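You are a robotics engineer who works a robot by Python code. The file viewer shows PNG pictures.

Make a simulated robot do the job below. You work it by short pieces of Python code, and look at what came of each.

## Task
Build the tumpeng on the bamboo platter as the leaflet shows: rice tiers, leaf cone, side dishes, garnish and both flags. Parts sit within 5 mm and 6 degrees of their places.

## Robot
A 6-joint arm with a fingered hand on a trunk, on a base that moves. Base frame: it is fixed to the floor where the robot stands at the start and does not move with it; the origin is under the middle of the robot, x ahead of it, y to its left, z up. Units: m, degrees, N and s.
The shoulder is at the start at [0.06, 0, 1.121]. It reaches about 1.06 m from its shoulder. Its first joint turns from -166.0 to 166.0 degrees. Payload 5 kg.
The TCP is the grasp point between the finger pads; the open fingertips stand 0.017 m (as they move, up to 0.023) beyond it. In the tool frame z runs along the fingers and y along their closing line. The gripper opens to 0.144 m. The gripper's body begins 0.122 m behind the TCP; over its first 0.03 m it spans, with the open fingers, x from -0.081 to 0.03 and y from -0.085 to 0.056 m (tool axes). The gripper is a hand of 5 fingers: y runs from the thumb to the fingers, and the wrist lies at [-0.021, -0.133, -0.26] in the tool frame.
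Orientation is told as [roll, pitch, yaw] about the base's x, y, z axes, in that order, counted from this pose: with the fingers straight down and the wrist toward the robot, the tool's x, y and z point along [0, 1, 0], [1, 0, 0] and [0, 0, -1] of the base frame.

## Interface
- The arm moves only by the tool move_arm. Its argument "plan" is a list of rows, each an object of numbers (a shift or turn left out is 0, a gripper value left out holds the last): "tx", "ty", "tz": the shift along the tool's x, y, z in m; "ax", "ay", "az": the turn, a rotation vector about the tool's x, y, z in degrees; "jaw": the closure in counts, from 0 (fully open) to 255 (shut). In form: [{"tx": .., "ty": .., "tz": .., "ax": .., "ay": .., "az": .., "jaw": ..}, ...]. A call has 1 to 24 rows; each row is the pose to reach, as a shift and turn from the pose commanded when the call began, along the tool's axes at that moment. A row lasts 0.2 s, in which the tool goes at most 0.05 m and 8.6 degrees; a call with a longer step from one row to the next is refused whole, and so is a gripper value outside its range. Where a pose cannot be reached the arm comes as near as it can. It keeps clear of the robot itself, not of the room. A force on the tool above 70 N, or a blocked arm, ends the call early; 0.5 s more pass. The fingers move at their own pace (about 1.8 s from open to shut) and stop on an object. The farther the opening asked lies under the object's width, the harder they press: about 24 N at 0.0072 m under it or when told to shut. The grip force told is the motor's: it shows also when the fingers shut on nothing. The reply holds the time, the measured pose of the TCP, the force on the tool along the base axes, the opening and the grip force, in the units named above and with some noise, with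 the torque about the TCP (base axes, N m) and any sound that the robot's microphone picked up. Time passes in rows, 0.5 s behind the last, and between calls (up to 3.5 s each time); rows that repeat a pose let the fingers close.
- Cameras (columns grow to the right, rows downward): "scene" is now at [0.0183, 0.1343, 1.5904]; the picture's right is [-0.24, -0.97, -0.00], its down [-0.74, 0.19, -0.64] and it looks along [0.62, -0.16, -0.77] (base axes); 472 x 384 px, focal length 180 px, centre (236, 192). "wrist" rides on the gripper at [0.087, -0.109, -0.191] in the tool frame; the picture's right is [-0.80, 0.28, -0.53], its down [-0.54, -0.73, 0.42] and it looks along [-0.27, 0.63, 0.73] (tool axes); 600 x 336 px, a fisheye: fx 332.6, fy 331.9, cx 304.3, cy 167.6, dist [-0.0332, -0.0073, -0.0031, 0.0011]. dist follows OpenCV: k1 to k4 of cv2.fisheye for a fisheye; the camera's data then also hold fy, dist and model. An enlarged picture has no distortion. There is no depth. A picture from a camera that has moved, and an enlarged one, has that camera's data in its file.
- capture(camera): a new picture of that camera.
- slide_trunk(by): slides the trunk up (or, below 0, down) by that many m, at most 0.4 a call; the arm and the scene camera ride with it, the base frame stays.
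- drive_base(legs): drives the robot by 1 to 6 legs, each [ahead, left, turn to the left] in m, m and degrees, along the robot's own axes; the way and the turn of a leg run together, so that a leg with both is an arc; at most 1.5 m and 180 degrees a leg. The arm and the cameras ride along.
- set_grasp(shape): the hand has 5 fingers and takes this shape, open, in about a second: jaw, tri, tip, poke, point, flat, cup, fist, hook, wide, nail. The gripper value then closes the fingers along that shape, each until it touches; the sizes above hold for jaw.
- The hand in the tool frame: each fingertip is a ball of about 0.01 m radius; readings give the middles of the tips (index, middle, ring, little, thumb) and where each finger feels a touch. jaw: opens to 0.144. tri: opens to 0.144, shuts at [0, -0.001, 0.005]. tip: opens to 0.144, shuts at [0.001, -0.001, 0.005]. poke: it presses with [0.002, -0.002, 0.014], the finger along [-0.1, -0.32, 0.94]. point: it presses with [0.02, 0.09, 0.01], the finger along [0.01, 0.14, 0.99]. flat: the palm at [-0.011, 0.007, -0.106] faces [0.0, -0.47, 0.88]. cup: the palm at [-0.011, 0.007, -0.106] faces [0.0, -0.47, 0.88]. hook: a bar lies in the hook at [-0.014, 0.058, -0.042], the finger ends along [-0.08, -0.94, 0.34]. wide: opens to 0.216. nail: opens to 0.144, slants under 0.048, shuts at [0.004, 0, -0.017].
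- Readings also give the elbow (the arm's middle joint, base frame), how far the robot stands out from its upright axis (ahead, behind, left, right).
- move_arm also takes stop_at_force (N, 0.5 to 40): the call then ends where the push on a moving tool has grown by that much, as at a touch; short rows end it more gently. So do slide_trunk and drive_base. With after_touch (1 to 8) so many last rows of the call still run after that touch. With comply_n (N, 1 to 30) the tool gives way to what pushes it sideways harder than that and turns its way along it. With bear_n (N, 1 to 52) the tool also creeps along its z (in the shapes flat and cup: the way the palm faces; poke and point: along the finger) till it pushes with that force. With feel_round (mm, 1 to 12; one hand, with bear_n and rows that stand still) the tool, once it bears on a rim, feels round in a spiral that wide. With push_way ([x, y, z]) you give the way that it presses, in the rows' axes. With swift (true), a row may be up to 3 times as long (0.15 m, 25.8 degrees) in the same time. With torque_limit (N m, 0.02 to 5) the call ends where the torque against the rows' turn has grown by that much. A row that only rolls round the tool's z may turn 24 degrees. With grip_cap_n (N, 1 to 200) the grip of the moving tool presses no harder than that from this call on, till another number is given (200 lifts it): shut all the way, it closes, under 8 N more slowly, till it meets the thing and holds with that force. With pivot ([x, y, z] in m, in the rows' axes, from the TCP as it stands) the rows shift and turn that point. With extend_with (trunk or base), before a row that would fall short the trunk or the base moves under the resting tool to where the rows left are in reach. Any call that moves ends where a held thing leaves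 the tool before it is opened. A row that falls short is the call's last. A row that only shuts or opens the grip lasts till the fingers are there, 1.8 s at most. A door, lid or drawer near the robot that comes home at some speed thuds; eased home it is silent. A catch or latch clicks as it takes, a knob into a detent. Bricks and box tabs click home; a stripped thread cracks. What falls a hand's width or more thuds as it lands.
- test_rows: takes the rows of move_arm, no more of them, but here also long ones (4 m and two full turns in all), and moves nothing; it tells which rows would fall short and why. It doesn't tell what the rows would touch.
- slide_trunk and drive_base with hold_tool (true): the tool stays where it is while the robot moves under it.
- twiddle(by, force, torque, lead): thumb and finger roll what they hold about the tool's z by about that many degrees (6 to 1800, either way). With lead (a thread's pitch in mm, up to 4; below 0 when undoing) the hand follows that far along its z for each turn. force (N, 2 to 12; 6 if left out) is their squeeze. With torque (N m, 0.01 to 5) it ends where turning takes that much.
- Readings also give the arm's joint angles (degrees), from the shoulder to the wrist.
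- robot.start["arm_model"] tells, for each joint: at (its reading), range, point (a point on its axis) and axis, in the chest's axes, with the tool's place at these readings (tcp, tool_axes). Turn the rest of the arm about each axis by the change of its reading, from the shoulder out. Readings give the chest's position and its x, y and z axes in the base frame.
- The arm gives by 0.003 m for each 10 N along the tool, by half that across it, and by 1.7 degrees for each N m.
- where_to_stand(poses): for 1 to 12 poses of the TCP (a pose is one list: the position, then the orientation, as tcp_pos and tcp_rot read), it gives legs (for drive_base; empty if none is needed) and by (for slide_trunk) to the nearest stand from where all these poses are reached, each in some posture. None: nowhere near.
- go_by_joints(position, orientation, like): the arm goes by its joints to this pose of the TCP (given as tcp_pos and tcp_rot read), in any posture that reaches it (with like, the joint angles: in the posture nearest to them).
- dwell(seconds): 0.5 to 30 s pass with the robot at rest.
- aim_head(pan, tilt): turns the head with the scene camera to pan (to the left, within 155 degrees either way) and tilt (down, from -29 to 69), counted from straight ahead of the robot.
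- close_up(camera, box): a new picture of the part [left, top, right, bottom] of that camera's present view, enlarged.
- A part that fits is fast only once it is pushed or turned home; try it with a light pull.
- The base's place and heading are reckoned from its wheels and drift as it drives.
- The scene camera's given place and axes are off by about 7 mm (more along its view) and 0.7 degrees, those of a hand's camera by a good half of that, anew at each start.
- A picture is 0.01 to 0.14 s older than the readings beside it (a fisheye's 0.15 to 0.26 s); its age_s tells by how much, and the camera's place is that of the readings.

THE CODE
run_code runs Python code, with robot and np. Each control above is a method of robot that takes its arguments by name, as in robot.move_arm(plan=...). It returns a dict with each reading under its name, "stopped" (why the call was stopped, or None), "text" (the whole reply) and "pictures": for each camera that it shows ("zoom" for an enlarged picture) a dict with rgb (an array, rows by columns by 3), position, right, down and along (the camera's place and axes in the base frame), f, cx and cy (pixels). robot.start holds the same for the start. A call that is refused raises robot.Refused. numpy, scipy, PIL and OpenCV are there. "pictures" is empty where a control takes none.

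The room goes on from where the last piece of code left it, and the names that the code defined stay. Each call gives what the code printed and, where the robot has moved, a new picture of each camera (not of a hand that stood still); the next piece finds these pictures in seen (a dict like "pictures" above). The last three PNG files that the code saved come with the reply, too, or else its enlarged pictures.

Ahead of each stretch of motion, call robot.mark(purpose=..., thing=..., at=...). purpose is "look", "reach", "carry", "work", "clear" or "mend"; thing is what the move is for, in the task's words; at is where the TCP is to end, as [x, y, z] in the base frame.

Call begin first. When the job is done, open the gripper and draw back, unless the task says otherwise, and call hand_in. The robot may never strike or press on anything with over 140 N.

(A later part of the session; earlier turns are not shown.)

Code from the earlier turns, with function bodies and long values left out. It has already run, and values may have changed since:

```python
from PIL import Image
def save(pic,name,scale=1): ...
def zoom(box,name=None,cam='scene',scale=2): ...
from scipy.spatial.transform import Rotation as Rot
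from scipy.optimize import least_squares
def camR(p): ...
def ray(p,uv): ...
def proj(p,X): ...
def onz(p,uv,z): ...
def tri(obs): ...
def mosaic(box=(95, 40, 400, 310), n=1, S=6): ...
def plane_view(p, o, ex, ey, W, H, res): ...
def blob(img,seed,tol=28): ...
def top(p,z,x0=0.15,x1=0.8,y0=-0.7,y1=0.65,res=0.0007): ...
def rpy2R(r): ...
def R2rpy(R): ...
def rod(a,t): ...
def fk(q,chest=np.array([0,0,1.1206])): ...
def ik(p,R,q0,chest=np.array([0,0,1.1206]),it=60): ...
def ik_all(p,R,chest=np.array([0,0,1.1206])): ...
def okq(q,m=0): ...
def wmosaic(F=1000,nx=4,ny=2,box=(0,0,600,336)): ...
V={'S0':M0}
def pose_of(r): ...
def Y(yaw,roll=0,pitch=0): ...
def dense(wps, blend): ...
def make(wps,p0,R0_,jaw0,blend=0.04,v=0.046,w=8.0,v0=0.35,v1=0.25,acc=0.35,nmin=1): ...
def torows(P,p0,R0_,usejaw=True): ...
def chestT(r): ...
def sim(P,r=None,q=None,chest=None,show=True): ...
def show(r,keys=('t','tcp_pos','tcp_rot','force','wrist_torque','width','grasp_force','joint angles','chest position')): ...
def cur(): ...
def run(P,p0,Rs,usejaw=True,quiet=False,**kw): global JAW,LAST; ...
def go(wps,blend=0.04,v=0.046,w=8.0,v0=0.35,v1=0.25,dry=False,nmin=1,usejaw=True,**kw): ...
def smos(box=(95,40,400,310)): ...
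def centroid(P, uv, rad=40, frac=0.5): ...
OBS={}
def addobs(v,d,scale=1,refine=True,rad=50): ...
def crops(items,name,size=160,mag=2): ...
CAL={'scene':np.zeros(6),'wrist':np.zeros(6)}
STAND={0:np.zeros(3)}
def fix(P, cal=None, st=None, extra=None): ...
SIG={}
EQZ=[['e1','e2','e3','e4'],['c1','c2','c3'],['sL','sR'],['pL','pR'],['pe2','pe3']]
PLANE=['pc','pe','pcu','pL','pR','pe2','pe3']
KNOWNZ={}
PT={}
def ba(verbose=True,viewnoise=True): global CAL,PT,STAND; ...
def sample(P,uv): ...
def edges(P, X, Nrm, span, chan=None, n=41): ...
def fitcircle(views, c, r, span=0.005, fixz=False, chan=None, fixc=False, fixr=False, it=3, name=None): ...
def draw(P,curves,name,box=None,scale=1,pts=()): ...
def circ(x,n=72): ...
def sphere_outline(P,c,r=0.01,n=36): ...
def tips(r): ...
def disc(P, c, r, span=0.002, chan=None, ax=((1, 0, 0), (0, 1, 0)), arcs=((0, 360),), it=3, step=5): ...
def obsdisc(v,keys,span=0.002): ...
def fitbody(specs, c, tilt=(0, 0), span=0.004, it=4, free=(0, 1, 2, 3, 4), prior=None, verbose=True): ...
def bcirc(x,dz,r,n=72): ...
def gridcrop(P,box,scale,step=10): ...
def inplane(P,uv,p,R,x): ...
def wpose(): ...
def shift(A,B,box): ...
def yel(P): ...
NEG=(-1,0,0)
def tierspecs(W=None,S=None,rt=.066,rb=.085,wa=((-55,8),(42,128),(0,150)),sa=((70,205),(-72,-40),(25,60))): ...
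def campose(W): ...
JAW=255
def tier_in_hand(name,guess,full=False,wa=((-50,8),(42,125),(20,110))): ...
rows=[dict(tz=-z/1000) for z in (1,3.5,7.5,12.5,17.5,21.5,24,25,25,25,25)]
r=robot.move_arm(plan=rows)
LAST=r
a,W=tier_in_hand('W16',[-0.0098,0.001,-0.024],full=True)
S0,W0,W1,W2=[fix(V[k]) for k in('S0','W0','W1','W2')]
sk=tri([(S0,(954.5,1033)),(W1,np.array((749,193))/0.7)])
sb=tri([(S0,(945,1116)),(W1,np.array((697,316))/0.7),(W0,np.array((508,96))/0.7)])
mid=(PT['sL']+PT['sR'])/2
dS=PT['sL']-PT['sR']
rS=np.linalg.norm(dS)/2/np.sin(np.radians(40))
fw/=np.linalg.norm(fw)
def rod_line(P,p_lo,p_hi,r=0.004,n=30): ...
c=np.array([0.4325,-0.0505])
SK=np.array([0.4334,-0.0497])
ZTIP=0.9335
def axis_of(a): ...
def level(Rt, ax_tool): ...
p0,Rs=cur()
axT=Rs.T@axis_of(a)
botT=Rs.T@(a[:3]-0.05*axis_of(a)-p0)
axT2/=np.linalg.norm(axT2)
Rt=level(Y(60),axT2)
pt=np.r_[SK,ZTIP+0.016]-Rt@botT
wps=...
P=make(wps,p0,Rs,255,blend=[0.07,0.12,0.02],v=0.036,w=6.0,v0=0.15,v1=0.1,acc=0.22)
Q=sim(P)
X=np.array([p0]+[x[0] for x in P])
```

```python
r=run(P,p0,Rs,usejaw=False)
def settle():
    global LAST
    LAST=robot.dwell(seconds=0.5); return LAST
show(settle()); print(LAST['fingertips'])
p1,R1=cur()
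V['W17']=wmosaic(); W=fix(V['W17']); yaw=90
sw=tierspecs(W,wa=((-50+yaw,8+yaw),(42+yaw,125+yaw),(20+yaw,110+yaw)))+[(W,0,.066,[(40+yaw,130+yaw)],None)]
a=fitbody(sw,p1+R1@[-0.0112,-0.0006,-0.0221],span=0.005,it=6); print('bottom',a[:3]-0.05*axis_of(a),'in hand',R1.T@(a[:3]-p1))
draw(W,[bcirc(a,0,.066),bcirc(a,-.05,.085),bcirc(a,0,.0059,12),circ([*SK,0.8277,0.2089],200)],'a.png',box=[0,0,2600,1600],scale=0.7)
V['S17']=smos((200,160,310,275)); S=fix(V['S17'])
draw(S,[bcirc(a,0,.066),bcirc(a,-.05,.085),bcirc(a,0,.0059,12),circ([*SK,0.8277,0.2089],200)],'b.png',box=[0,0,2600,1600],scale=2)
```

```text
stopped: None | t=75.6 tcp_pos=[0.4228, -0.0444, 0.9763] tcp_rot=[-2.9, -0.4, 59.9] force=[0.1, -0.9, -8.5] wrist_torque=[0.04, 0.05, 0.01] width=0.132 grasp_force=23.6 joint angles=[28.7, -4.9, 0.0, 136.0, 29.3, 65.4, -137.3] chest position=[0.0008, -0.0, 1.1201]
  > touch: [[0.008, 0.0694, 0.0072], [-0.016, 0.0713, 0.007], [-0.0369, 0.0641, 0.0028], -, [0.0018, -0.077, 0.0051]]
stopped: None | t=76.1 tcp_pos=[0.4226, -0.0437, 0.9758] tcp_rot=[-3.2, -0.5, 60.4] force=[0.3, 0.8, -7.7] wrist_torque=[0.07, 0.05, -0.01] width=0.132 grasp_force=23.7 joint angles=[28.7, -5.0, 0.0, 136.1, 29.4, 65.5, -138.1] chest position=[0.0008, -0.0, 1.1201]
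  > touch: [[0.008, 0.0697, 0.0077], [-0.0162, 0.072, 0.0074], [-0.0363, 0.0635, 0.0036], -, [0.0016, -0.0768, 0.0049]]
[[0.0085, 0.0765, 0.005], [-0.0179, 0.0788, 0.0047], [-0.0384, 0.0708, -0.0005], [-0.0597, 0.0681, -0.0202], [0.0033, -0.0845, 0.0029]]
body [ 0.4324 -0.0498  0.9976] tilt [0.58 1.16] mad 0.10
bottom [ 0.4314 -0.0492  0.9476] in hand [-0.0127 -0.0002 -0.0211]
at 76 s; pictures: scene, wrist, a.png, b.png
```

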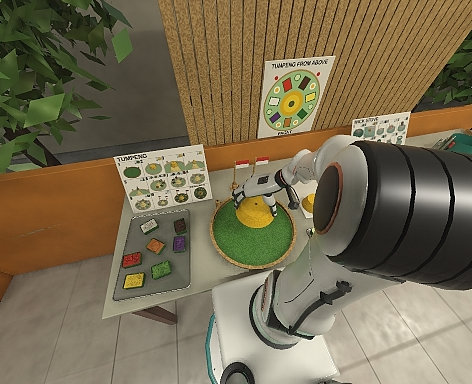

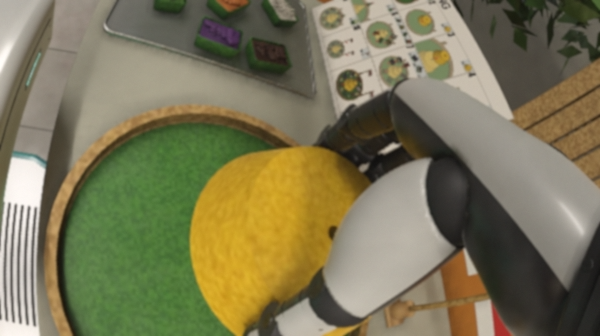

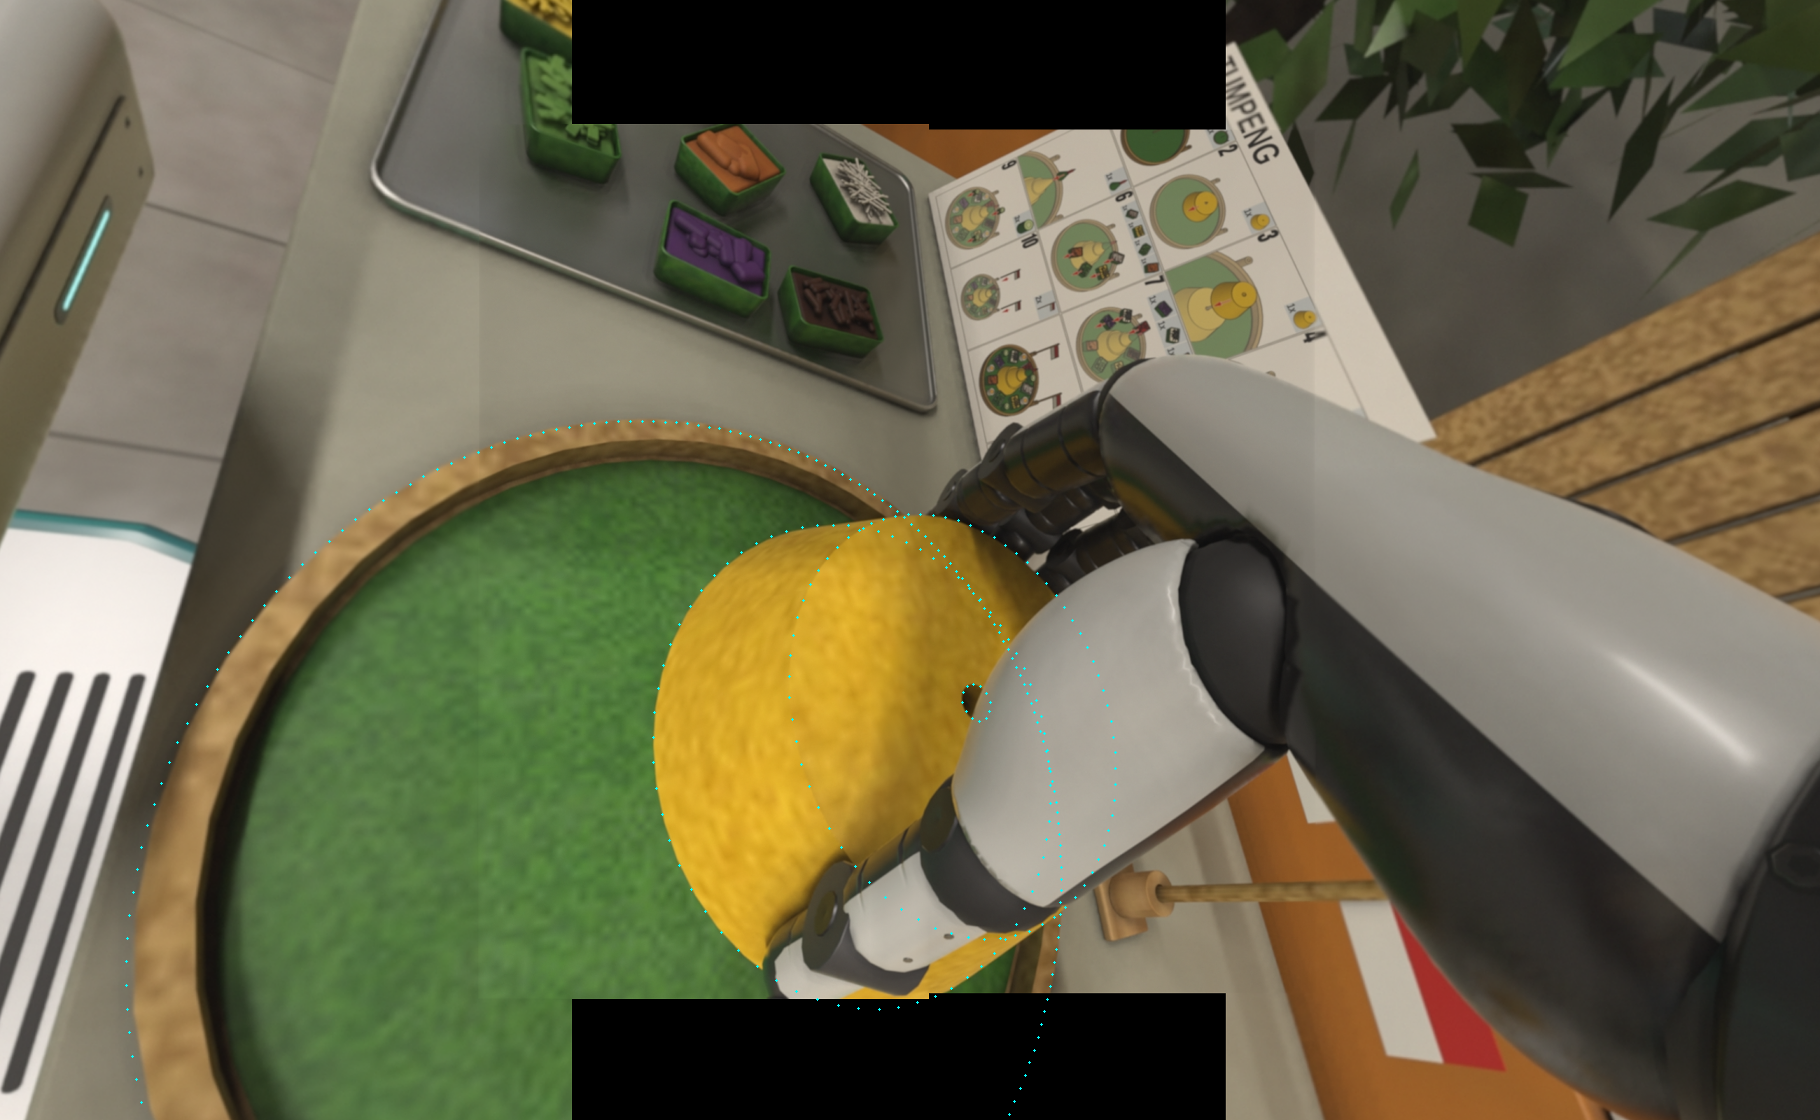

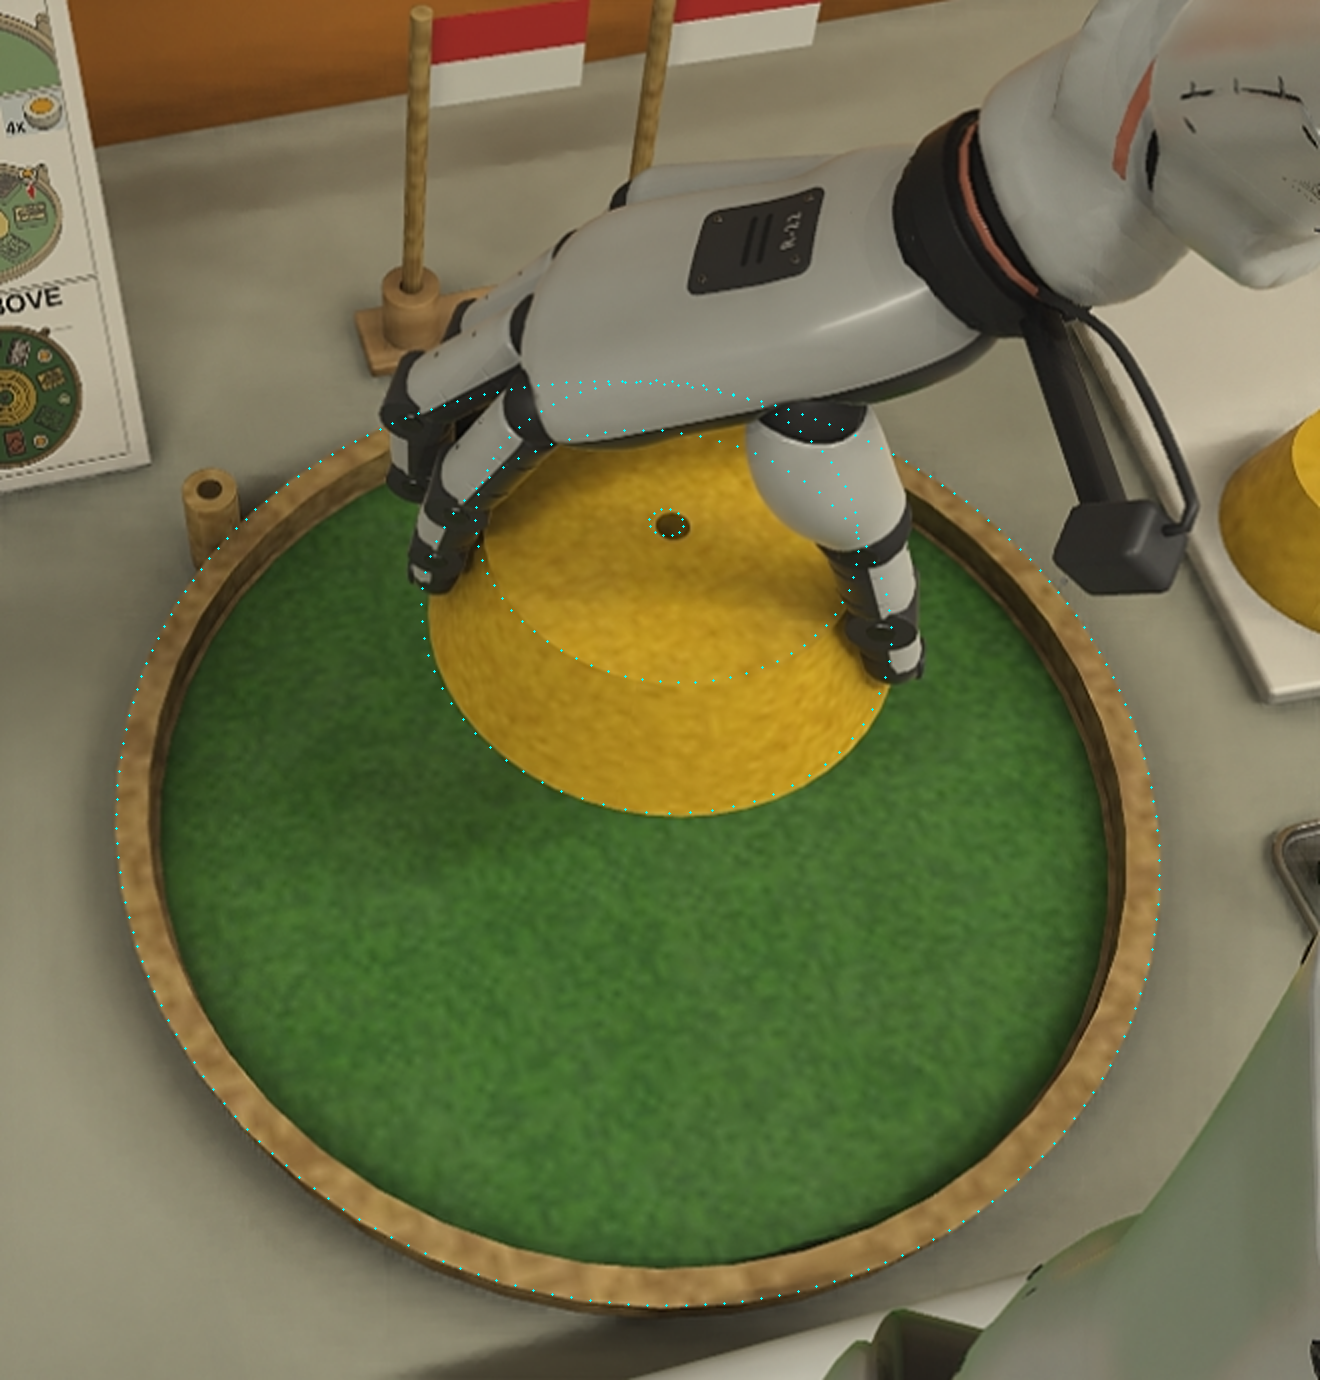

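```python
cw,rw,m=disc(W,[*SK,0.8277],0.2089,0.004,arcs=((60,235),),step=1.5); print('rim in wrist',cw,rw,m)
xr=fitbody([(W,0,0.2089,[(60,235)],None)],[*SK,0.8277],free=(0,1),span=0.004)
xr2=fitbody([(W,0,0.2089,[(60,235)],None)],[*SK,0.8277],free=(0,1,2),span=0.004)
xsr=fitbody([(S,0,0.2089,[(50,130),(215,310)],None)],[*SK,0.8277],free=(0,1),span=0.004)
Sy=yel(S)
b=fitbody([(Sy,-0.05,.085,[(100,230)],NEG),(S,0,.0059,[(0,360)],(1,1,0))],a[:3],tilt=np.degrees(a[3:]),free=(0,1),span=0.004); print('bottom by scene',b[:3]-0.05*axis_of(b))
b2=fitbody([(Sy,-0.05,.085,[(100,230)],NEG),(S,0,.0059,[(0,360)],(1,1,0))],a[:3],tilt=np.degrees(a[3:]),free=(0,1,3,4),span=0.004); print('bottom by scene',b2[:3]-0.05*axis_of(b2))
b3=fitbody([(S,-0.05,.085,[(100,230)],(-1,0,0)),(S,0,.0059,[(0,360)],(1,1,0))]+sw,a[:3],tilt=np.degrees(a[3:]),span=0.004); print('bottom both',b3[:3]-0.05*axis_of(b3))
```

```text
rim in wrist [ 0.4348 -0.0482  0.8277] 0.20909687983214015 0.12030081853378616
body [ 0.4346 -0.048   0.8277] tilt [0. 0.] mad 0.15
body [ 0.4346 -0.0481  0.828 ] tilt [0. 0.] mad 0.14
body [ 0.4329 -0.0496  0.8277] tilt [0. 0.] mad 0.30
body [ 0.43   -0.0512  0.9976] tilt [0.58 1.16] mad 0.31
bottom by scene [ 0.429  -0.0506  0.9476]
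body [ 0.4302 -0.0513  0.9976] tilt [1.13 2.95] mad 0.20
bottom by scene [ 0.4277 -0.0503  0.9477]
body [ 0.431  -0.0515  0.9975] tilt [ 1.89 -0.13] mad 0.30
bottom both [ 0.4311 -0.0498  0.9475]
at 76 s; pictures: none, as the robot has not moved
```

```python
p0,Rs=cur(); bot=a[:3]-0.05*axis_of(a)
dR=Rot.from_rotvec(np.radians([-0.7,-1.3,0])).as_matrix(); Rt=dR@Rs
pA=bot+[0.0036,0.0011,0]+dR@(p0-bot)
P=[(p0+(pA-p0)*0.6+[0,0,-0.002],Rot.from_rotvec(np.radians([-0.42,-0.78,0])).as_matrix()@Rs,255)]+[(pA+[0,0,-d],Rt,255) for d in (0.005,0.009,0.013,0.017,0.022,0.03,0.05,0.07,0.09,0.11,0.125,0.132,0.137,0.141,0.145)]
sim(P)
r=run(P,p0,Rs,usejaw=False,stop_at_force=6); print(r['text'])
```

```text
rows 16 min [  29.   -5.    0.  136.   29.   48. -162.] max [  29.   16.    0.  140.   55.   66. -138.] step [0. 3. 0. 1. 4. 3. 4.] end [  29.   16.    0.  140.   55.   48. -162.] OK
stopped: stopped in row 16: the force on the tool changed by as much as was asked; the commanded pose now lies on the row's line, as far along as the tool got | t=82.7 tcp_pos=[0.425, -0.0439, 0.8394] tcp_rot=[-4.8, -0.7, 60.3] force=[-0.5, -0.4, -6.8] wrist_torque=[0.06, -0.1, -0.01] width=0.131 grasp_force=23.9 joint angles=[28.6, 14.4, 0.0, 140.1, 53.5, 48.7, -160.9] chest position=[0.0009, -0.0001, 1.12]
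  > touch: [[0.0073, 0.0683, 0.0087], [-0.0162, 0.0711, 0.0082], [-0.0366, 0.0634, 0.003], -, [0.0019, -0.0764, 0.0052]]
t: 82.7
tcp_pos: [0.425, -0.0439, 0.8394]
tcp_rot: [-4.8, -0.7, 60.3]
force: [-0.5, -0.4, -6.8]
wrist_torque: [0.06, -0.1, -0.01]
width: 0.131
grasp_force: 23.9
shape: wide
fingertips: [[0.0099, 0.0752, 0.0045], [-0.0177, 0.0791, 0.0053], [-0.0395, 0.0709, -0.0004], [-0.0597, 0.0681, -0.0202], [0.0028, -0.0829, 0.0027]]
touch: [[0.0073, 0.0683, 0.0087], [-0.0162, 0.0711, 0.0082], [-0.0366, 0.0634, 0.003], -, [0.0019, -0.0764, 0.0052]]
joint angles: [28.6, 14.4, 0.0, 140.1, 53.5, 48.7, -160.9]
elbow: [0.1708, -0.0591, 1.45]
joints allow a turn about the tool's z of: [10.0, -40.0]
trunk travel left (down, up): [-0.53, 0.06]
robot x, y, heading: [-0.0009, 0.0021, 0.2]
stands out: [0.523, 0.319, 0.319, 0.319]
chest position: [0.0009, -0.0001, 1.12]
chest axes: [[1.0, 0.0, -0.0008], [0.0, 1.0, 0.0], [0.0008, 0.0, 1.0]]
head pan, tilt: [-14.1, 50.2]
stopped in row 16: the force on the tool changed by as much as was asked; the commanded pose now lies on the row's line, as far along as the tool got
at 83 s; pictures: scene, wrist
```

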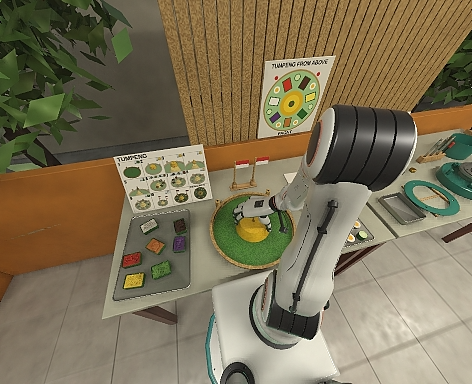

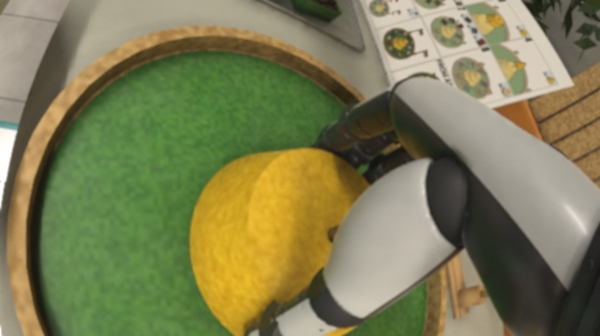

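```python
p0,Rs=cur()
robot.mark(purpose='clear',thing='big rice tier',at=[0.428,-0.055,0.965])
P=[(p0+[0,0,-0.0025],Rs,255),(p0+[0,0,-0.004],Rs,255),(p0+[0,0,-0.004],Rs,48)]
P+=make([(p0+[0,0,0.06],Y(60),55),(np.array([0.428,-0.055,0.972]),Y(60),90)],P[-1][0],Rs,48)
sim(P); r=run(P,p0,Rs)
V['S18']=smos((200,160,310,275)); S=fix(V['S18'])
b=fitbody([(yel(S),-0.05,.085,[(90,260)],NEG)],[*SK,0.8612],free=(0,1),span=0.004)
draw(S,[bcirc(b,0,.066),bcirc(b,-.05,.085),circ([*SK,0.8277,0.2089],200)],'b.png',box=[0,0,2600,1600],scale=1.5)
```

```text
rows 9 min [  29.   -1.    0.  132.   27.   49. -162.] max [  30.   15.    0.  140.   54.   68. -137.] step [0. 4. 0. 2. 8. 5. 8.] end [  30.   -1.    0.  132.   27.   68. -137.] OK
stopped: None | t=86.9 tcp_pos=[0.4295, -0.0527, 0.9703] tcp_rot=[0.2, 0.3, 60.0] force=[0.8, -0.1, 0.4] wrist_torque=[0.01, -0.01, -0.01] width=0.1375 grasp_force=0.1 joint angles=[29.2, -0.7, 0.0, 132.2, 26.6, 67.5, -135.8] chest position=[0.0007, -0.0, 1.1201]
body [ 0.4319 -0.0511  0.8612] tilt [0. 0.] mad 0.23
at 87 s; pictures: scene, wrist, b.png
```

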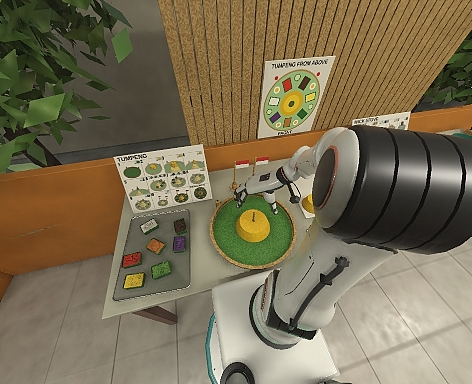

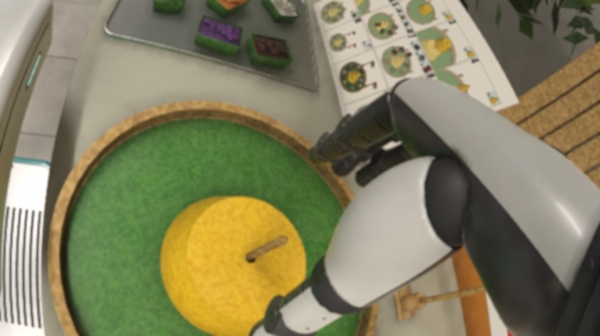

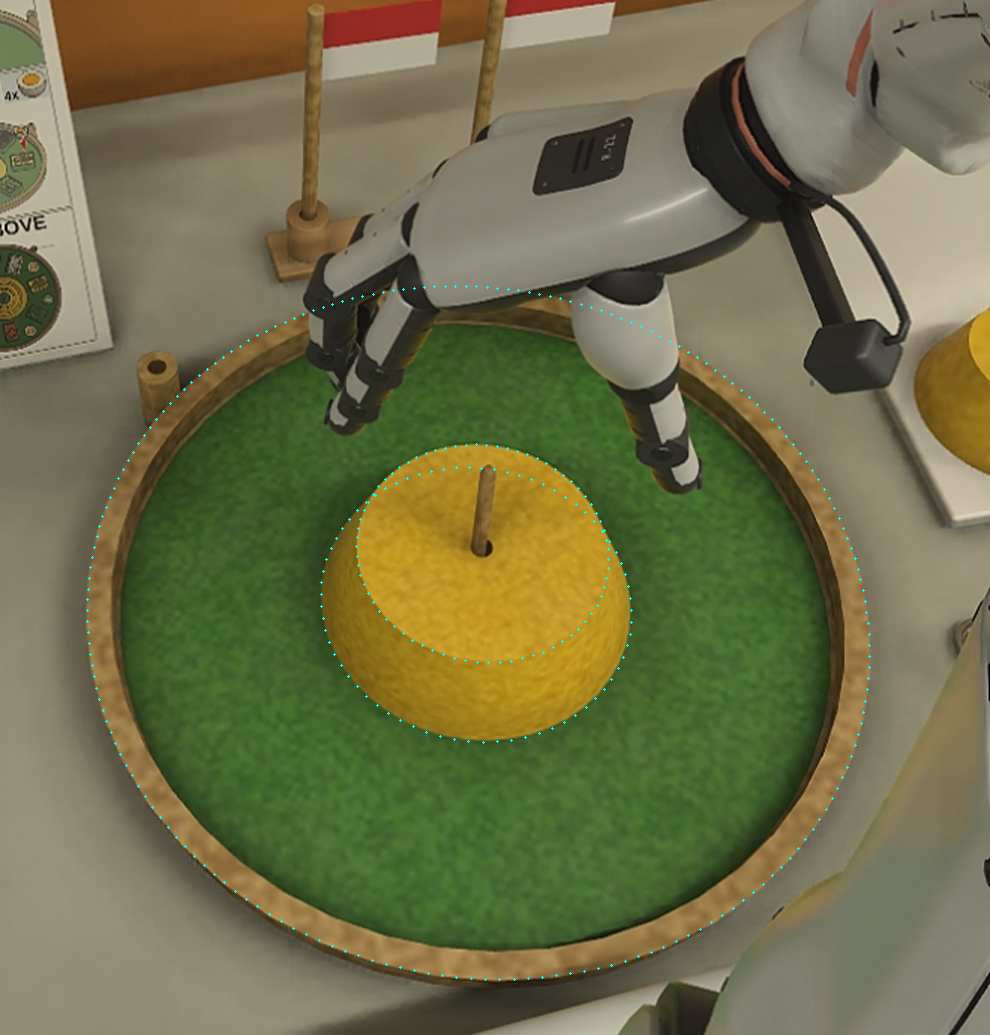

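```python
Rg=Y(60); gm=np.r_[PT['hm'][:2],0.8525]+0.0055*Rg[:,0]
robot.mark(purpose='reach',thing='middle rice tier',at=gm.tolist())
p0,Rs=cur()
P=make([(gm+[0,0,0.115],Rg,105),(gm,Rg,112)],p0,Rs,JAW,blend=0.075,v1=0.15); sim(P)
P+=[(gm,Rg,255)]*3
r=run(P,p0,Rs); print(r['fingertips'])
def held_tier(name,guess,rt,rb,wa,free=(0,1,2,3,4),span=0.005,box=(100,100,420,336),nx=2):
    V[name]=wmosaic(nx=nx,ny=2,box=box); W=fix(V[name]); p,R=cur(); yaw=R2rpy(R)[2]
    A=lambda t:[(t[0]+yaw,t[1]+yaw)]
    sw=[(yel(W),0,rt,A(wa[0]),NEG),(yel(W),-0.05,rb,A(wa[1]),NEG),(W,0,0.0059,A(wa[2]),(1,1,0)),(W,0,rt,A(wa[3]),None)]
    a=fitbody(sw[:2],p+R@np.array(guess),span=0.006,it=5,free=(0,1),verbose=False)
    a=fitbody(sw,a[:3],span=0.003,it=5,free=free)
    print('in hand',R.T@(a[:3]-p)); draw(W,[bcirc(a,0,rt),bcirc(a,-.05,rb),bcirc(a,0,.0059,12)],'a.png',scale=1.5); return a,W
MW=((-15,40),(72,150),(0,360),(70,160))
a,W=held_tier('W19',[-0.0055,0,cur()[0][2]-0.861],0.0402,0.0575,MW)
```

```text
rows 13 min [  29.   -1.    0.   79.    5.   68. -158.] max [  56.   48.    0.  132.   27.   96. -136.] step [4. 6. 0. 9. 3. 4. 3.] end [  56.   48.    0.   79.    8.   88. -158.] OK
stopped: None | t=93.1 tcp_pos=[0.4688, -0.4034, 0.8523] tcp_rot=[0.1, 0.0, 60.0] force=[-1.2, -2.6, 0.2] wrist_torque=[0.0, -0.03, -0.01] width=0.0808 grasp_force=23.7 joint angles=[55.7, 47.9, 0.0, 79.0, 8.3, 88.4, -157.4] chest position=[0.0013, -0.0016, 1.1198]
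  > touch: [[0.0054, 0.0497, 0.0085], [-0.0152, 0.0478, 0.0079], -, -, [0.0002, -0.0407, 0.0065]]
[[0.0084, 0.0547, 0.0055], [-0.0157, 0.0544, 0.005], [-0.0389, 0.0487, -0.0001], [-0.0599, 0.0506, -0.0168], [0.0006, -0.0482, 0.0037]]
body [ 0.4777 -0.4008  0.8613] tilt [0.37 0.38] mad 0.10
in hand [-0.0063  0.0067 -0.009 ]
at 93 s; pictures: scene, wrist, a.png
```

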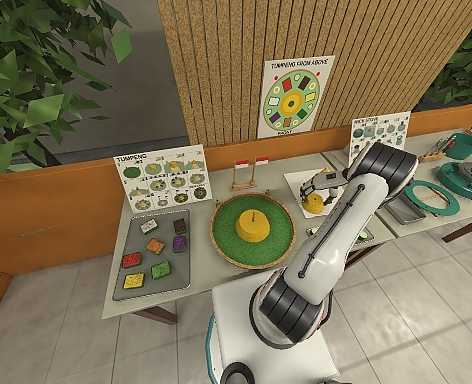

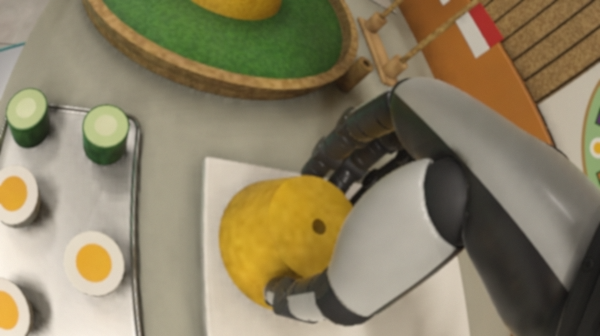

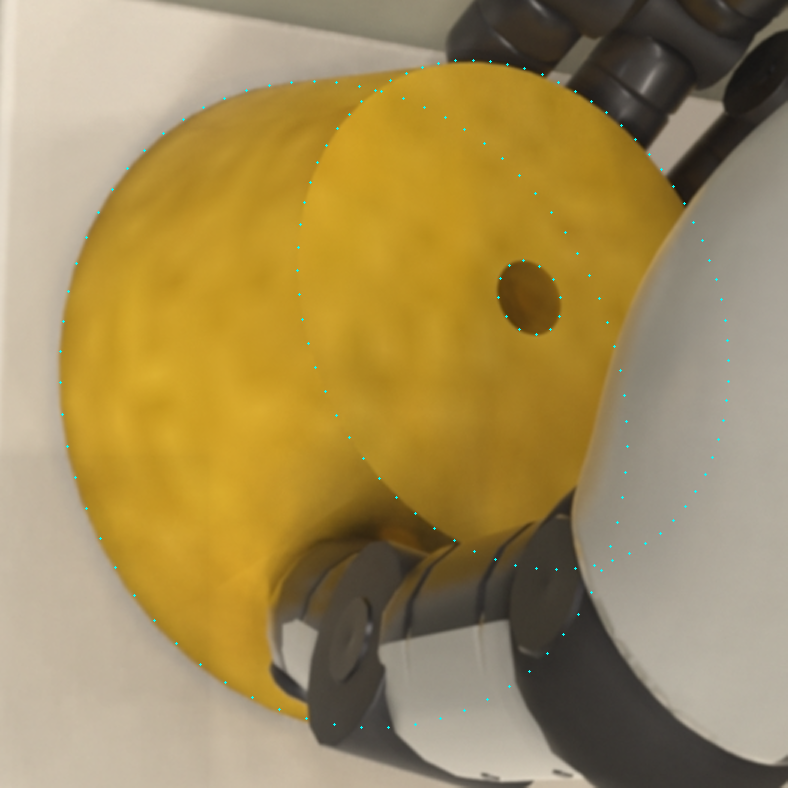

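```python
V['W19']=wmosaic(); save(V['W19'],'a.png',0.6)
obsdisc('W19',['e1','e2','c1','c2','sR'],span=0.003)
obsdisc('S0',['c1','c2','c3']); obsdisc('W0',['c1','c2','c3']); obsdisc('W1',['c1','c2'])
W7=fix(V['W7']); S0=fix(V['S0'])
c,r_,m=disc(S0,[0.5846,-0.581,0.8112],0.0214,0.003,arcs=((95,240),),step=3); print(c,r_,m); PT['lb']=c; OBS[('S0','lb')]=proj(S0,c)[0]
c,r_,m=disc(W7,c,0.0214,0.004,arcs=((20,170),),step=3); print(c,r_,m); OBS[('W7','lb')]=proj(W7,c)[0]; SIG['lb']=1.5
ba()
```

```text
W19 e1 d[1.1 2.1 0. ] r12.4 m0.02 | e2 d[1.  2.1 0. ] r12.4 m0.01 | c1 d[1.1 2.  0. ] r9.0 m0.05 | c2 d[1.  2.2 0. ] r9.0 m0.03 | sR d[1.6 2.8 0. ] r5.3 m0.14 | 
S0 c1 d[-0.  -0.1  0. ] r8.9 m0.17 | c2 d[-0.1  0.1  0. ] r9.0 m0.12 | c3 d[ 0.2 -0.1  0. ] r8.9 m0.13 | 
W0 c1 d[-0.  0.  0.] r8.8 m0.14 | c2 d[-0.3  0.2  0. ] r8.9 m0.13 | c3 d[-0.1  0.   0. ] r8.9 m0.10 | 
W1 c1 d[ 0.2 -0.1  0. ] r9.0 m0.05 | c2 d[0.1 0.1 0. ] r8.9 m0.06 | 
[ 0.584  -0.5813  0.8112] 0.021381391327242913 0.15793678841301284
[ 0.5866 -0.5807  0.8112] 0.0214102700356215 0.05824366368419563
scene [-0.1 -1.2 -6.8] [ 0.76 -0.17  0.22] sd [1.  1.5 1.4] [0.06 0.06 0.05]
wrist [-1.1  1.2 -4. ] [-0.1  -0.47  0.07] sd [0.8 0.8 1.1] [0.04 0.04 0.05]
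wall [-0.0039  0.9278] stands {0: array([0., 0., 0.])} cost 45.4 64
S0 rms 0.13 {}
S7 rms 0.25 {}
W0 rms 0.09 {}
W1 rms 0.15 {}
W19 rms 0.08 {}
W2 rms 0.27 {}
W7 rms 0.27 {}
c1 [ 0.3251 -0.325   0.832 ] [0.4 0.4 1.4]
c2 [ 0.2545 -0.3187  0.8319] [0.4 0.4 1.4]
c3 [ 0.254  -0.5293  0.8317] [0.5 0.6 1.5]
e1 [ 0.3245 -0.4235  0.8294] [0.4 0.5 1.4]
e2 [ 0.2598 -0.3842  0.8294] [0.4 0.4 1.4]
e3 [ 0.2561 -0.4615  0.8294] [0.5 0.5 1.5]
e4 [ 0.311  -0.5349  0.8294] [0.5 0.6 1.5]
hb [ 0.6368 -0.4385  0.8618] [0.5 0.5 1.4]
hb3 [ 0.6854 -0.3746  0.8615] [0.5 0.5 1.4]
hm [ 0.4742 -0.4036  0.8616] [0.4 0.4 1.4]
lb [ 0.5859 -0.5838  0.8084] [0.6 0.9 1.6]
pL [ 0.9267 -0.2944  1.2911] [0.8 0.7 1.5]
pR [ 0.9259 -0.5203  1.2914] [1.  0.9 1.5]
pc [ 0.9264 -0.4076  1.1562] [0.8 0.7 1.5]
pcu [ 0.9268 -0.2817  1.1276] [0.7 0.7 1.5]
pe [ 0.9268 -0.3067  1.2368] [0.7 0.7 1.4]
pe2 [ 0.926  -0.3508  1.0404] [0.7 0.6 1.4]
pe3 [ 0.926  -0.4629  1.0403] [0.9 0.8 1.5]
sL [0.6014 0.0929 0.8502] [0.5 0.5 1.5]
sR [ 0.6017 -0.1904  0.8499] [0.4 0.5 1.4]
at 93 s; pictures: a.png
```

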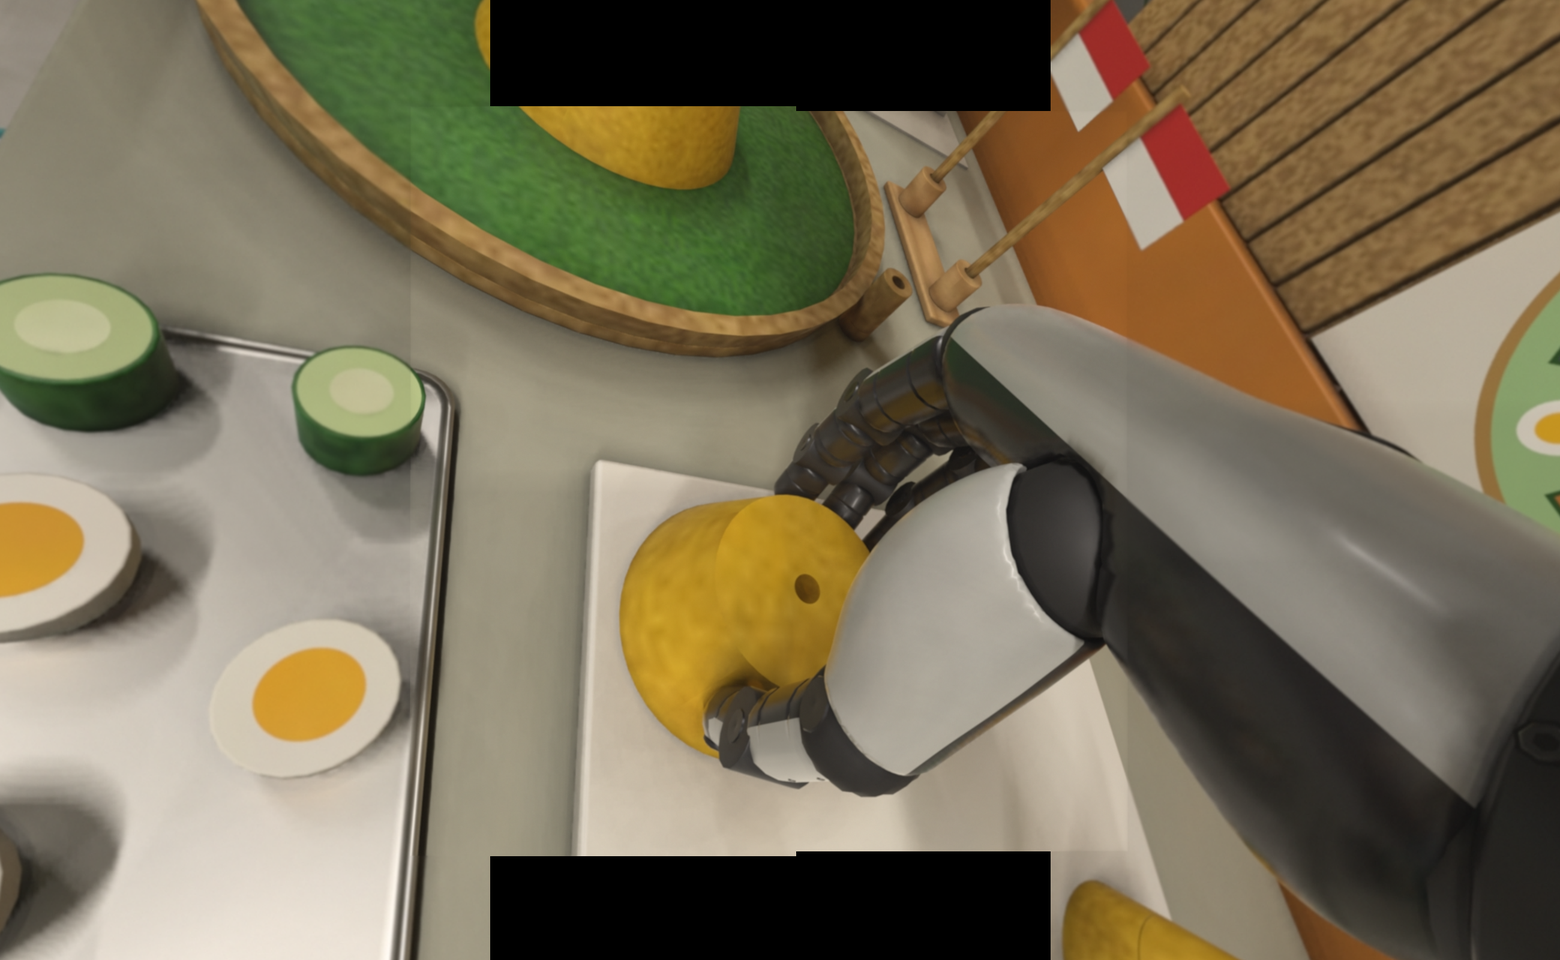

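```python
import inspect
src_ba=None
VN={'wrist':(0.0008,0.0012),'scene':(0.0002,0.0003)}
def ba(verbose=False):
    global CAL,STAND,PT,VEX
    names=sorted({k for v,k in OBS}); cnt={k:sum(1 for v,kk in OBS if kk==k) for k in names}
    cons=set(sum(EQZ,[]))|set(PLANE)
    names=[k for k in names if cnt[k]>=2 or k in cons]
    views=sorted({v for v,k in OBS if k in names}); stands=sorted(s for s in STAND if s!=0)
    X0=[PT[k] if k in PT else tri([(fix(V[v]),uv) for (v,kk),uv in OBS.items() if kk==k])[0] for k in names]
    x0=np.r_[CAL['scene'],CAL['wrist'],0,0.926,np.ravel([STAND[s] for s in stands]),np.zeros(6*len(views)),np.ravel(X0)]
    n0=14+3*len(stands); n1=n0+6*len(views); idx={k:i for i,k in enumerate(names)}
    byv={v:[(idx[k],uv,SIG.get(k,0.5)) for (vv,k),uv in OBS.items() if vv==v and k in idx] for v in views}
    light={v:{k:V[v][k] for k in V[v] if k not in('rgb','blur')} for v in views}
    def res(x,detail=False):
        cal={'scene':x[:6],'wrist':x[6:12]}; st={0:np.zeros(3)}; st.update({s:x[14+3*i:17+3*i] for i,s in enumerate(stands)})
        X=x[n1:].reshape(-1,3); out=[];det={}
        for i,v in enumerate(views):
            ex=x[n0+6*i:n0+6*i+6]; P=fix(light[v],cal,st,ex); ii=[o[0] for o in byv[v]]
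            e=proj(P,X[ii])-np.array([o[1] for o in byv[v]]); det[v]=({names[j]:ee for j,ee in zip(ii,e)},camR(P)@ex[:3],camR(P)@ex[3:])
            sg=np.array([o[2] for o in byv[v]])[:,None]*(0.4 if P['cam']=='scene' else 0.7); vn=VN[P['cam']]
            out+= [(e/sg).ravel(),ex[:3]/vn[0],ex[3:]/vn[1]]
        out+=[x[:3]/0.006,x[3:6]/0.01,x[6:9]/0.003,x[9:12]/0.006]
        for i,s in enumerate(stands): out.append(st[s]/[0.02,0.02,0.03])
        for g in EQZ:
            z=np.array([X[idx[k],2] for k in g if k in idx]); out.append((z-z.mean())/0.0003)
        pl=np.array([X[idx[k]] for k in PLANE if k in idx]); out.append((pl[:,0]+x[12]*pl[:,1]-x[13])/0.0003)
        for k,(z,s) in KNOWNZ.items(): out.append([(X[idx[k],2]-z)/s])
        if 'lb' in idx: out.append([(X[idx['hm'],2]-X[idx['lb'],2]-0.05)/0.0005])
        return det if detail else np.concatenate(out)
    s=least_squares(res,x0,loss='soft_l1',f_scale=2,x_scale='jac'); x=s.x
    CAL={'scene':x[:6],'wrist':x[6:12]}; STAND.update({s_:x[14+3*i:17+3*i] for i,s_ in enumerate(stands)})
    PT.update({k:x[n1:].reshape(-1,3)[idx[k]] for k in names}); VEX={v:x[n0+6*i:n0+6*i+6] for i,v in enumerate(views)}
    sd=np.sqrt(np.diag(np.linalg.pinv(s.jac.T@s.jac)))
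    for c,o in(('scene',0),('wrist',6)): print(c,(x[o:o+3]*1e3).round(1),np.degrees(x[o+3:o+6]).round(2),'sd',(sd[o:o+3]*1e3).round(1),np.degrees(sd[o+3:o+6]).round(2))
    print('wall',x[12:14],'stands',STAND,'cost',round(s.cost,1),len(s.fun)-len(x))
    for v,(d,ep,er) in res(x,True).items(): print(v,'rms %.2f'%np.sqrt(np.mean(np.square(list(d.values())))),(ep*1e3).round(1),np.degrees(er).round(2),{k:e.round(1).tolist() for k,e in d.items() if np.abs(e).max()>1.5})
    if verbose:
        for k in names: print(k,PT[k],(sd[n1+3*idx[k]:n1+3*idx[k]+3]*1e3).round(1))
def FV(v): return fix(V[v],extra=VEX.get(v))
PT['rim']=np.array([*SK,0.8277]); SIG['rim']=1.5
for v,arcs in(('S0',((-60,60),(70,130),(235,290))),('W17',((60,235),)),('W1',((-10,40),(90,200)))):
    P=fix(V[v]); x=fitbody([(P,0,0.2089,arcs,None)],PT['rim'],free=(0,1),span=0.004); OBS[(v,'rim')]=proj(P,x[:3])[0]
S7=fix(V['S7']); x=fitbody([(S7,-0.05,0.085,[(70,205)],(1,1,-2)),(S7,0,0.066,[(-72,-40),(25,60)],(-1,-1,2))][1:]+[(yel(S7),-0.05,0.085,[(70,205)],NEG)],PT['hb3'],free=(0,1),span=0.004)
SIG['hb3']=2.5
ba(True)
```

```text
body [ 0.4339 -0.0488  0.8277] tilt [0. 0.] mad 0.27
body [ 0.4337 -0.0476  0.8277] tilt [0. 0.] mad 0.13
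body [ 0.433  -0.0484  0.8277] tilt [0. 0.] mad 0.41
body [ 0.6846 -0.3735  0.8615] tilt [0. 0.] mad 0.51
scene [-0.7 -0.7 -7.5] [ 0.79 -0.14  0.21] sd [1.5 1.8 1.9] [0.08 0.09 0.09]
wrist [-1.   1.8 -4. ] [-0.13 -0.41  0.06] sd [1.1 1.  1.4] [0.09 0.08 0.09]
wall [-0.001   0.9281] stands {0: array([0., 0., 0.])} cost 12.9 68
S0 rms 0.10 [0. 0. 0.] [ 0. -0.  0.] {}
S7 rms 0.42 [-0. -0. -0.] [-0.  0. -0.] {}
W0 rms 0.07 [ 0.2  0.2 -0.2] [ 0.   -0.    0.03] {}
W1 rms 0.13 [ 0.1  0.8 -0.2] [-0.02 -0.04  0.03] {}
W17 rms 0.11 [-0.2 -0.2 -0.1] [-0.01  0.01 -0.  ] {}
W19 rms 0.02 [-0.5 -1.3 -0.3] [-0.02 -0.   -0.01] {}
W2 rms 0.10 [1.  0.1 0.5] [ 0.07  0.05 -0.03] {}
W7 rms 0.29 [-0.4  0.1  0.3] [-0.02  0.02 -0.02] {}
c1 [ 0.3254 -0.3255  0.8314] [0.9 0.9 1.5]
c2 [ 0.2548 -0.3192  0.8314] [0.9 0.9 1.5]
c3 [ 0.2543 -0.5301  0.8313] [1.1 1.  1.5]
e1 [ 0.3248 -0.4241  0.829 ] [1.  0.9 1.5]
e2 [ 0.26   -0.3847  0.829 ] [1.  0.9 1.5]
e3 [ 0.2564 -0.4621  0.829 ] [1.  0.9 1.5]
e4 [ 0.3114 -0.5358  0.829 ] [1.1 1.1 1.5]
hb [ 0.6377 -0.4392  0.8614] [1.1 1.1 1.4]
hb3 [ 0.6844 -0.3752  0.8614] [1.1 1.1 1.4]
hm [ 0.4749 -0.4041  0.8612] [1.  1.  1.4]
lb [ 0.5849 -0.5818  0.8108] [1.3 1.2 1.5]
pL [ 0.9278 -0.2945  1.2917] [1.4 1.5 1.6]
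pR [ 0.9276 -0.5212  1.2919] [1.6 1.6 1.6]
pc [ 0.9278 -0.408   1.1566] [1.4 1.5 1.6]
pcu [ 0.9279 -0.2818  1.1279] [1.4 1.4 1.6]
pe [ 0.9279 -0.3068  1.2373] [1.4 1.5 1.6]
pe2 [ 0.9277 -0.3516  1.0404] [1.4 1.4 1.6]
pe3 [ 0.9276 -0.4636  1.0403] [1.5 1.5 1.6]
rim [ 0.4338 -0.0486  0.8276] [1.1 1.  1.7]
sL [0.6024 0.0931 0.8494] [1.2 1.2 1.5]
sR [ 0.6027 -0.1906  0.8494] [1.  1.  1.5]
at 93 s; pictures: none, as the robot has not moved
```

```python
SK=np.array([0.4337,-0.0489])
p0,Rs=cur(); Rt=Y(60); pt=np.r_[SK,ZTIP+0.014]-Rt@[-0.0063,0.005,0.041]
robot.mark(purpose='carry',thing='middle rice tier',at=(pt-[0,0,0.086]).tolist())
P=make([(np.r_[p0[:2]+[0,0.02],pt[2]+0.005],Rt),(pt+[0,-0.03,0.006],Rt),(pt,Rt)],p0,Rs,255,blend=[0.09,0.02],v=0.04,v0=0.12,v1=0.12,acc=0.25); sim(P)
P+=[P[-1]]*3
r=run(P,p0,Rs,usejaw=False); print(r['fingertips'])
a,W=held_tier('W20',[-0.0063,0.005,-0.009],0.0402,0.0575,MW,box=(0,0,600,336),nx=4)
xr=fitbody([(W,0,0.2089,[(60,235)],None)],[*SK,0.8276],free=(0,1),span=0.004)
V['S20']=smos((200,160,310,275)); S=fix(V['S20'])
xsr=fitbody([(S,0,0.2089,[(50,130),(215,310)],None)],[*SK,0.8276],free=(0,1),span=0.004)
b=fitbody([(S,0,.0059,[(0,360)],(1,1,0))],a[:3],tilt=np.degrees(a[3:]),free=(0,1),span=0.004)
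print('need by wrist',xr[:2]-(a[:3]-0.05*axis_of(a))[:2],'by scene',SK-(b[:3]-0.05*axis_of(b))[:2],'bottom z',a[2]-0.05)
draw(S,[bcirc(b,0,.0402),bcirc(b,-.05,.0575),bcirc(b,0,.0059,12)],'b.png',scale=3)
```

```text
rows 16 min [  29.   -4.    0.   79.    5.   70. -158.] max [  56.   48.    0.  132.   25.   96. -135.] step [3. 6. 0. 7. 3. 4. 3.] end [  29.   -4.    0.  132.   25.   70. -135.] OK
stopped: None | t=97.6 tcp_pos=[0.4253, -0.0509, 0.9878] tcp_rot=[-0.1, -0.2, 60.0] force=[1.4, 0.1, -3.3] wrist_torque=[0.01, 0.04, -0.01] width=0.08 grasp_force=23.9 joint angles=[29.3, -3.4, 0.0, 132.2, 25.2, 69.9, -134.9] chest position=[-0.0, 0.0003, 1.12]
  > touch: [[0.0063, 0.0486, 0.0087], [-0.0151, 0.0476, 0.0073], -, -, [-0.0005, -0.0401, 0.0076]]
[[0.009, 0.0547, 0.0059], [-0.0157, 0.0544, 0.005], [-0.0389, 0.0487, -0.0001], [-0.0599, 0.0506, -0.0168], [-0.0002, -0.0472, 0.0041]]
body [ 0.4342 -0.0489  0.9961] tilt [0.79 0.5 ] mad 0.08
in hand [-0.0067  0.0063 -0.0082]
body [ 0.4346 -0.0497  0.8276] tilt [0. 0.] mad 0.19
body [ 0.4329 -0.0487  0.8276] tilt [0. 0.] mad 0.44
body [ 0.4336 -0.0494  0.9961] tilt [0.79 0.5 ] mad 0.13
need by wrist [ 0.0008 -0.0015] by scene [ 0.0006 -0.0002] bottom z 0.9460716497715199
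at 98 s; pictures: scene, wrist, a.png, b.png
```

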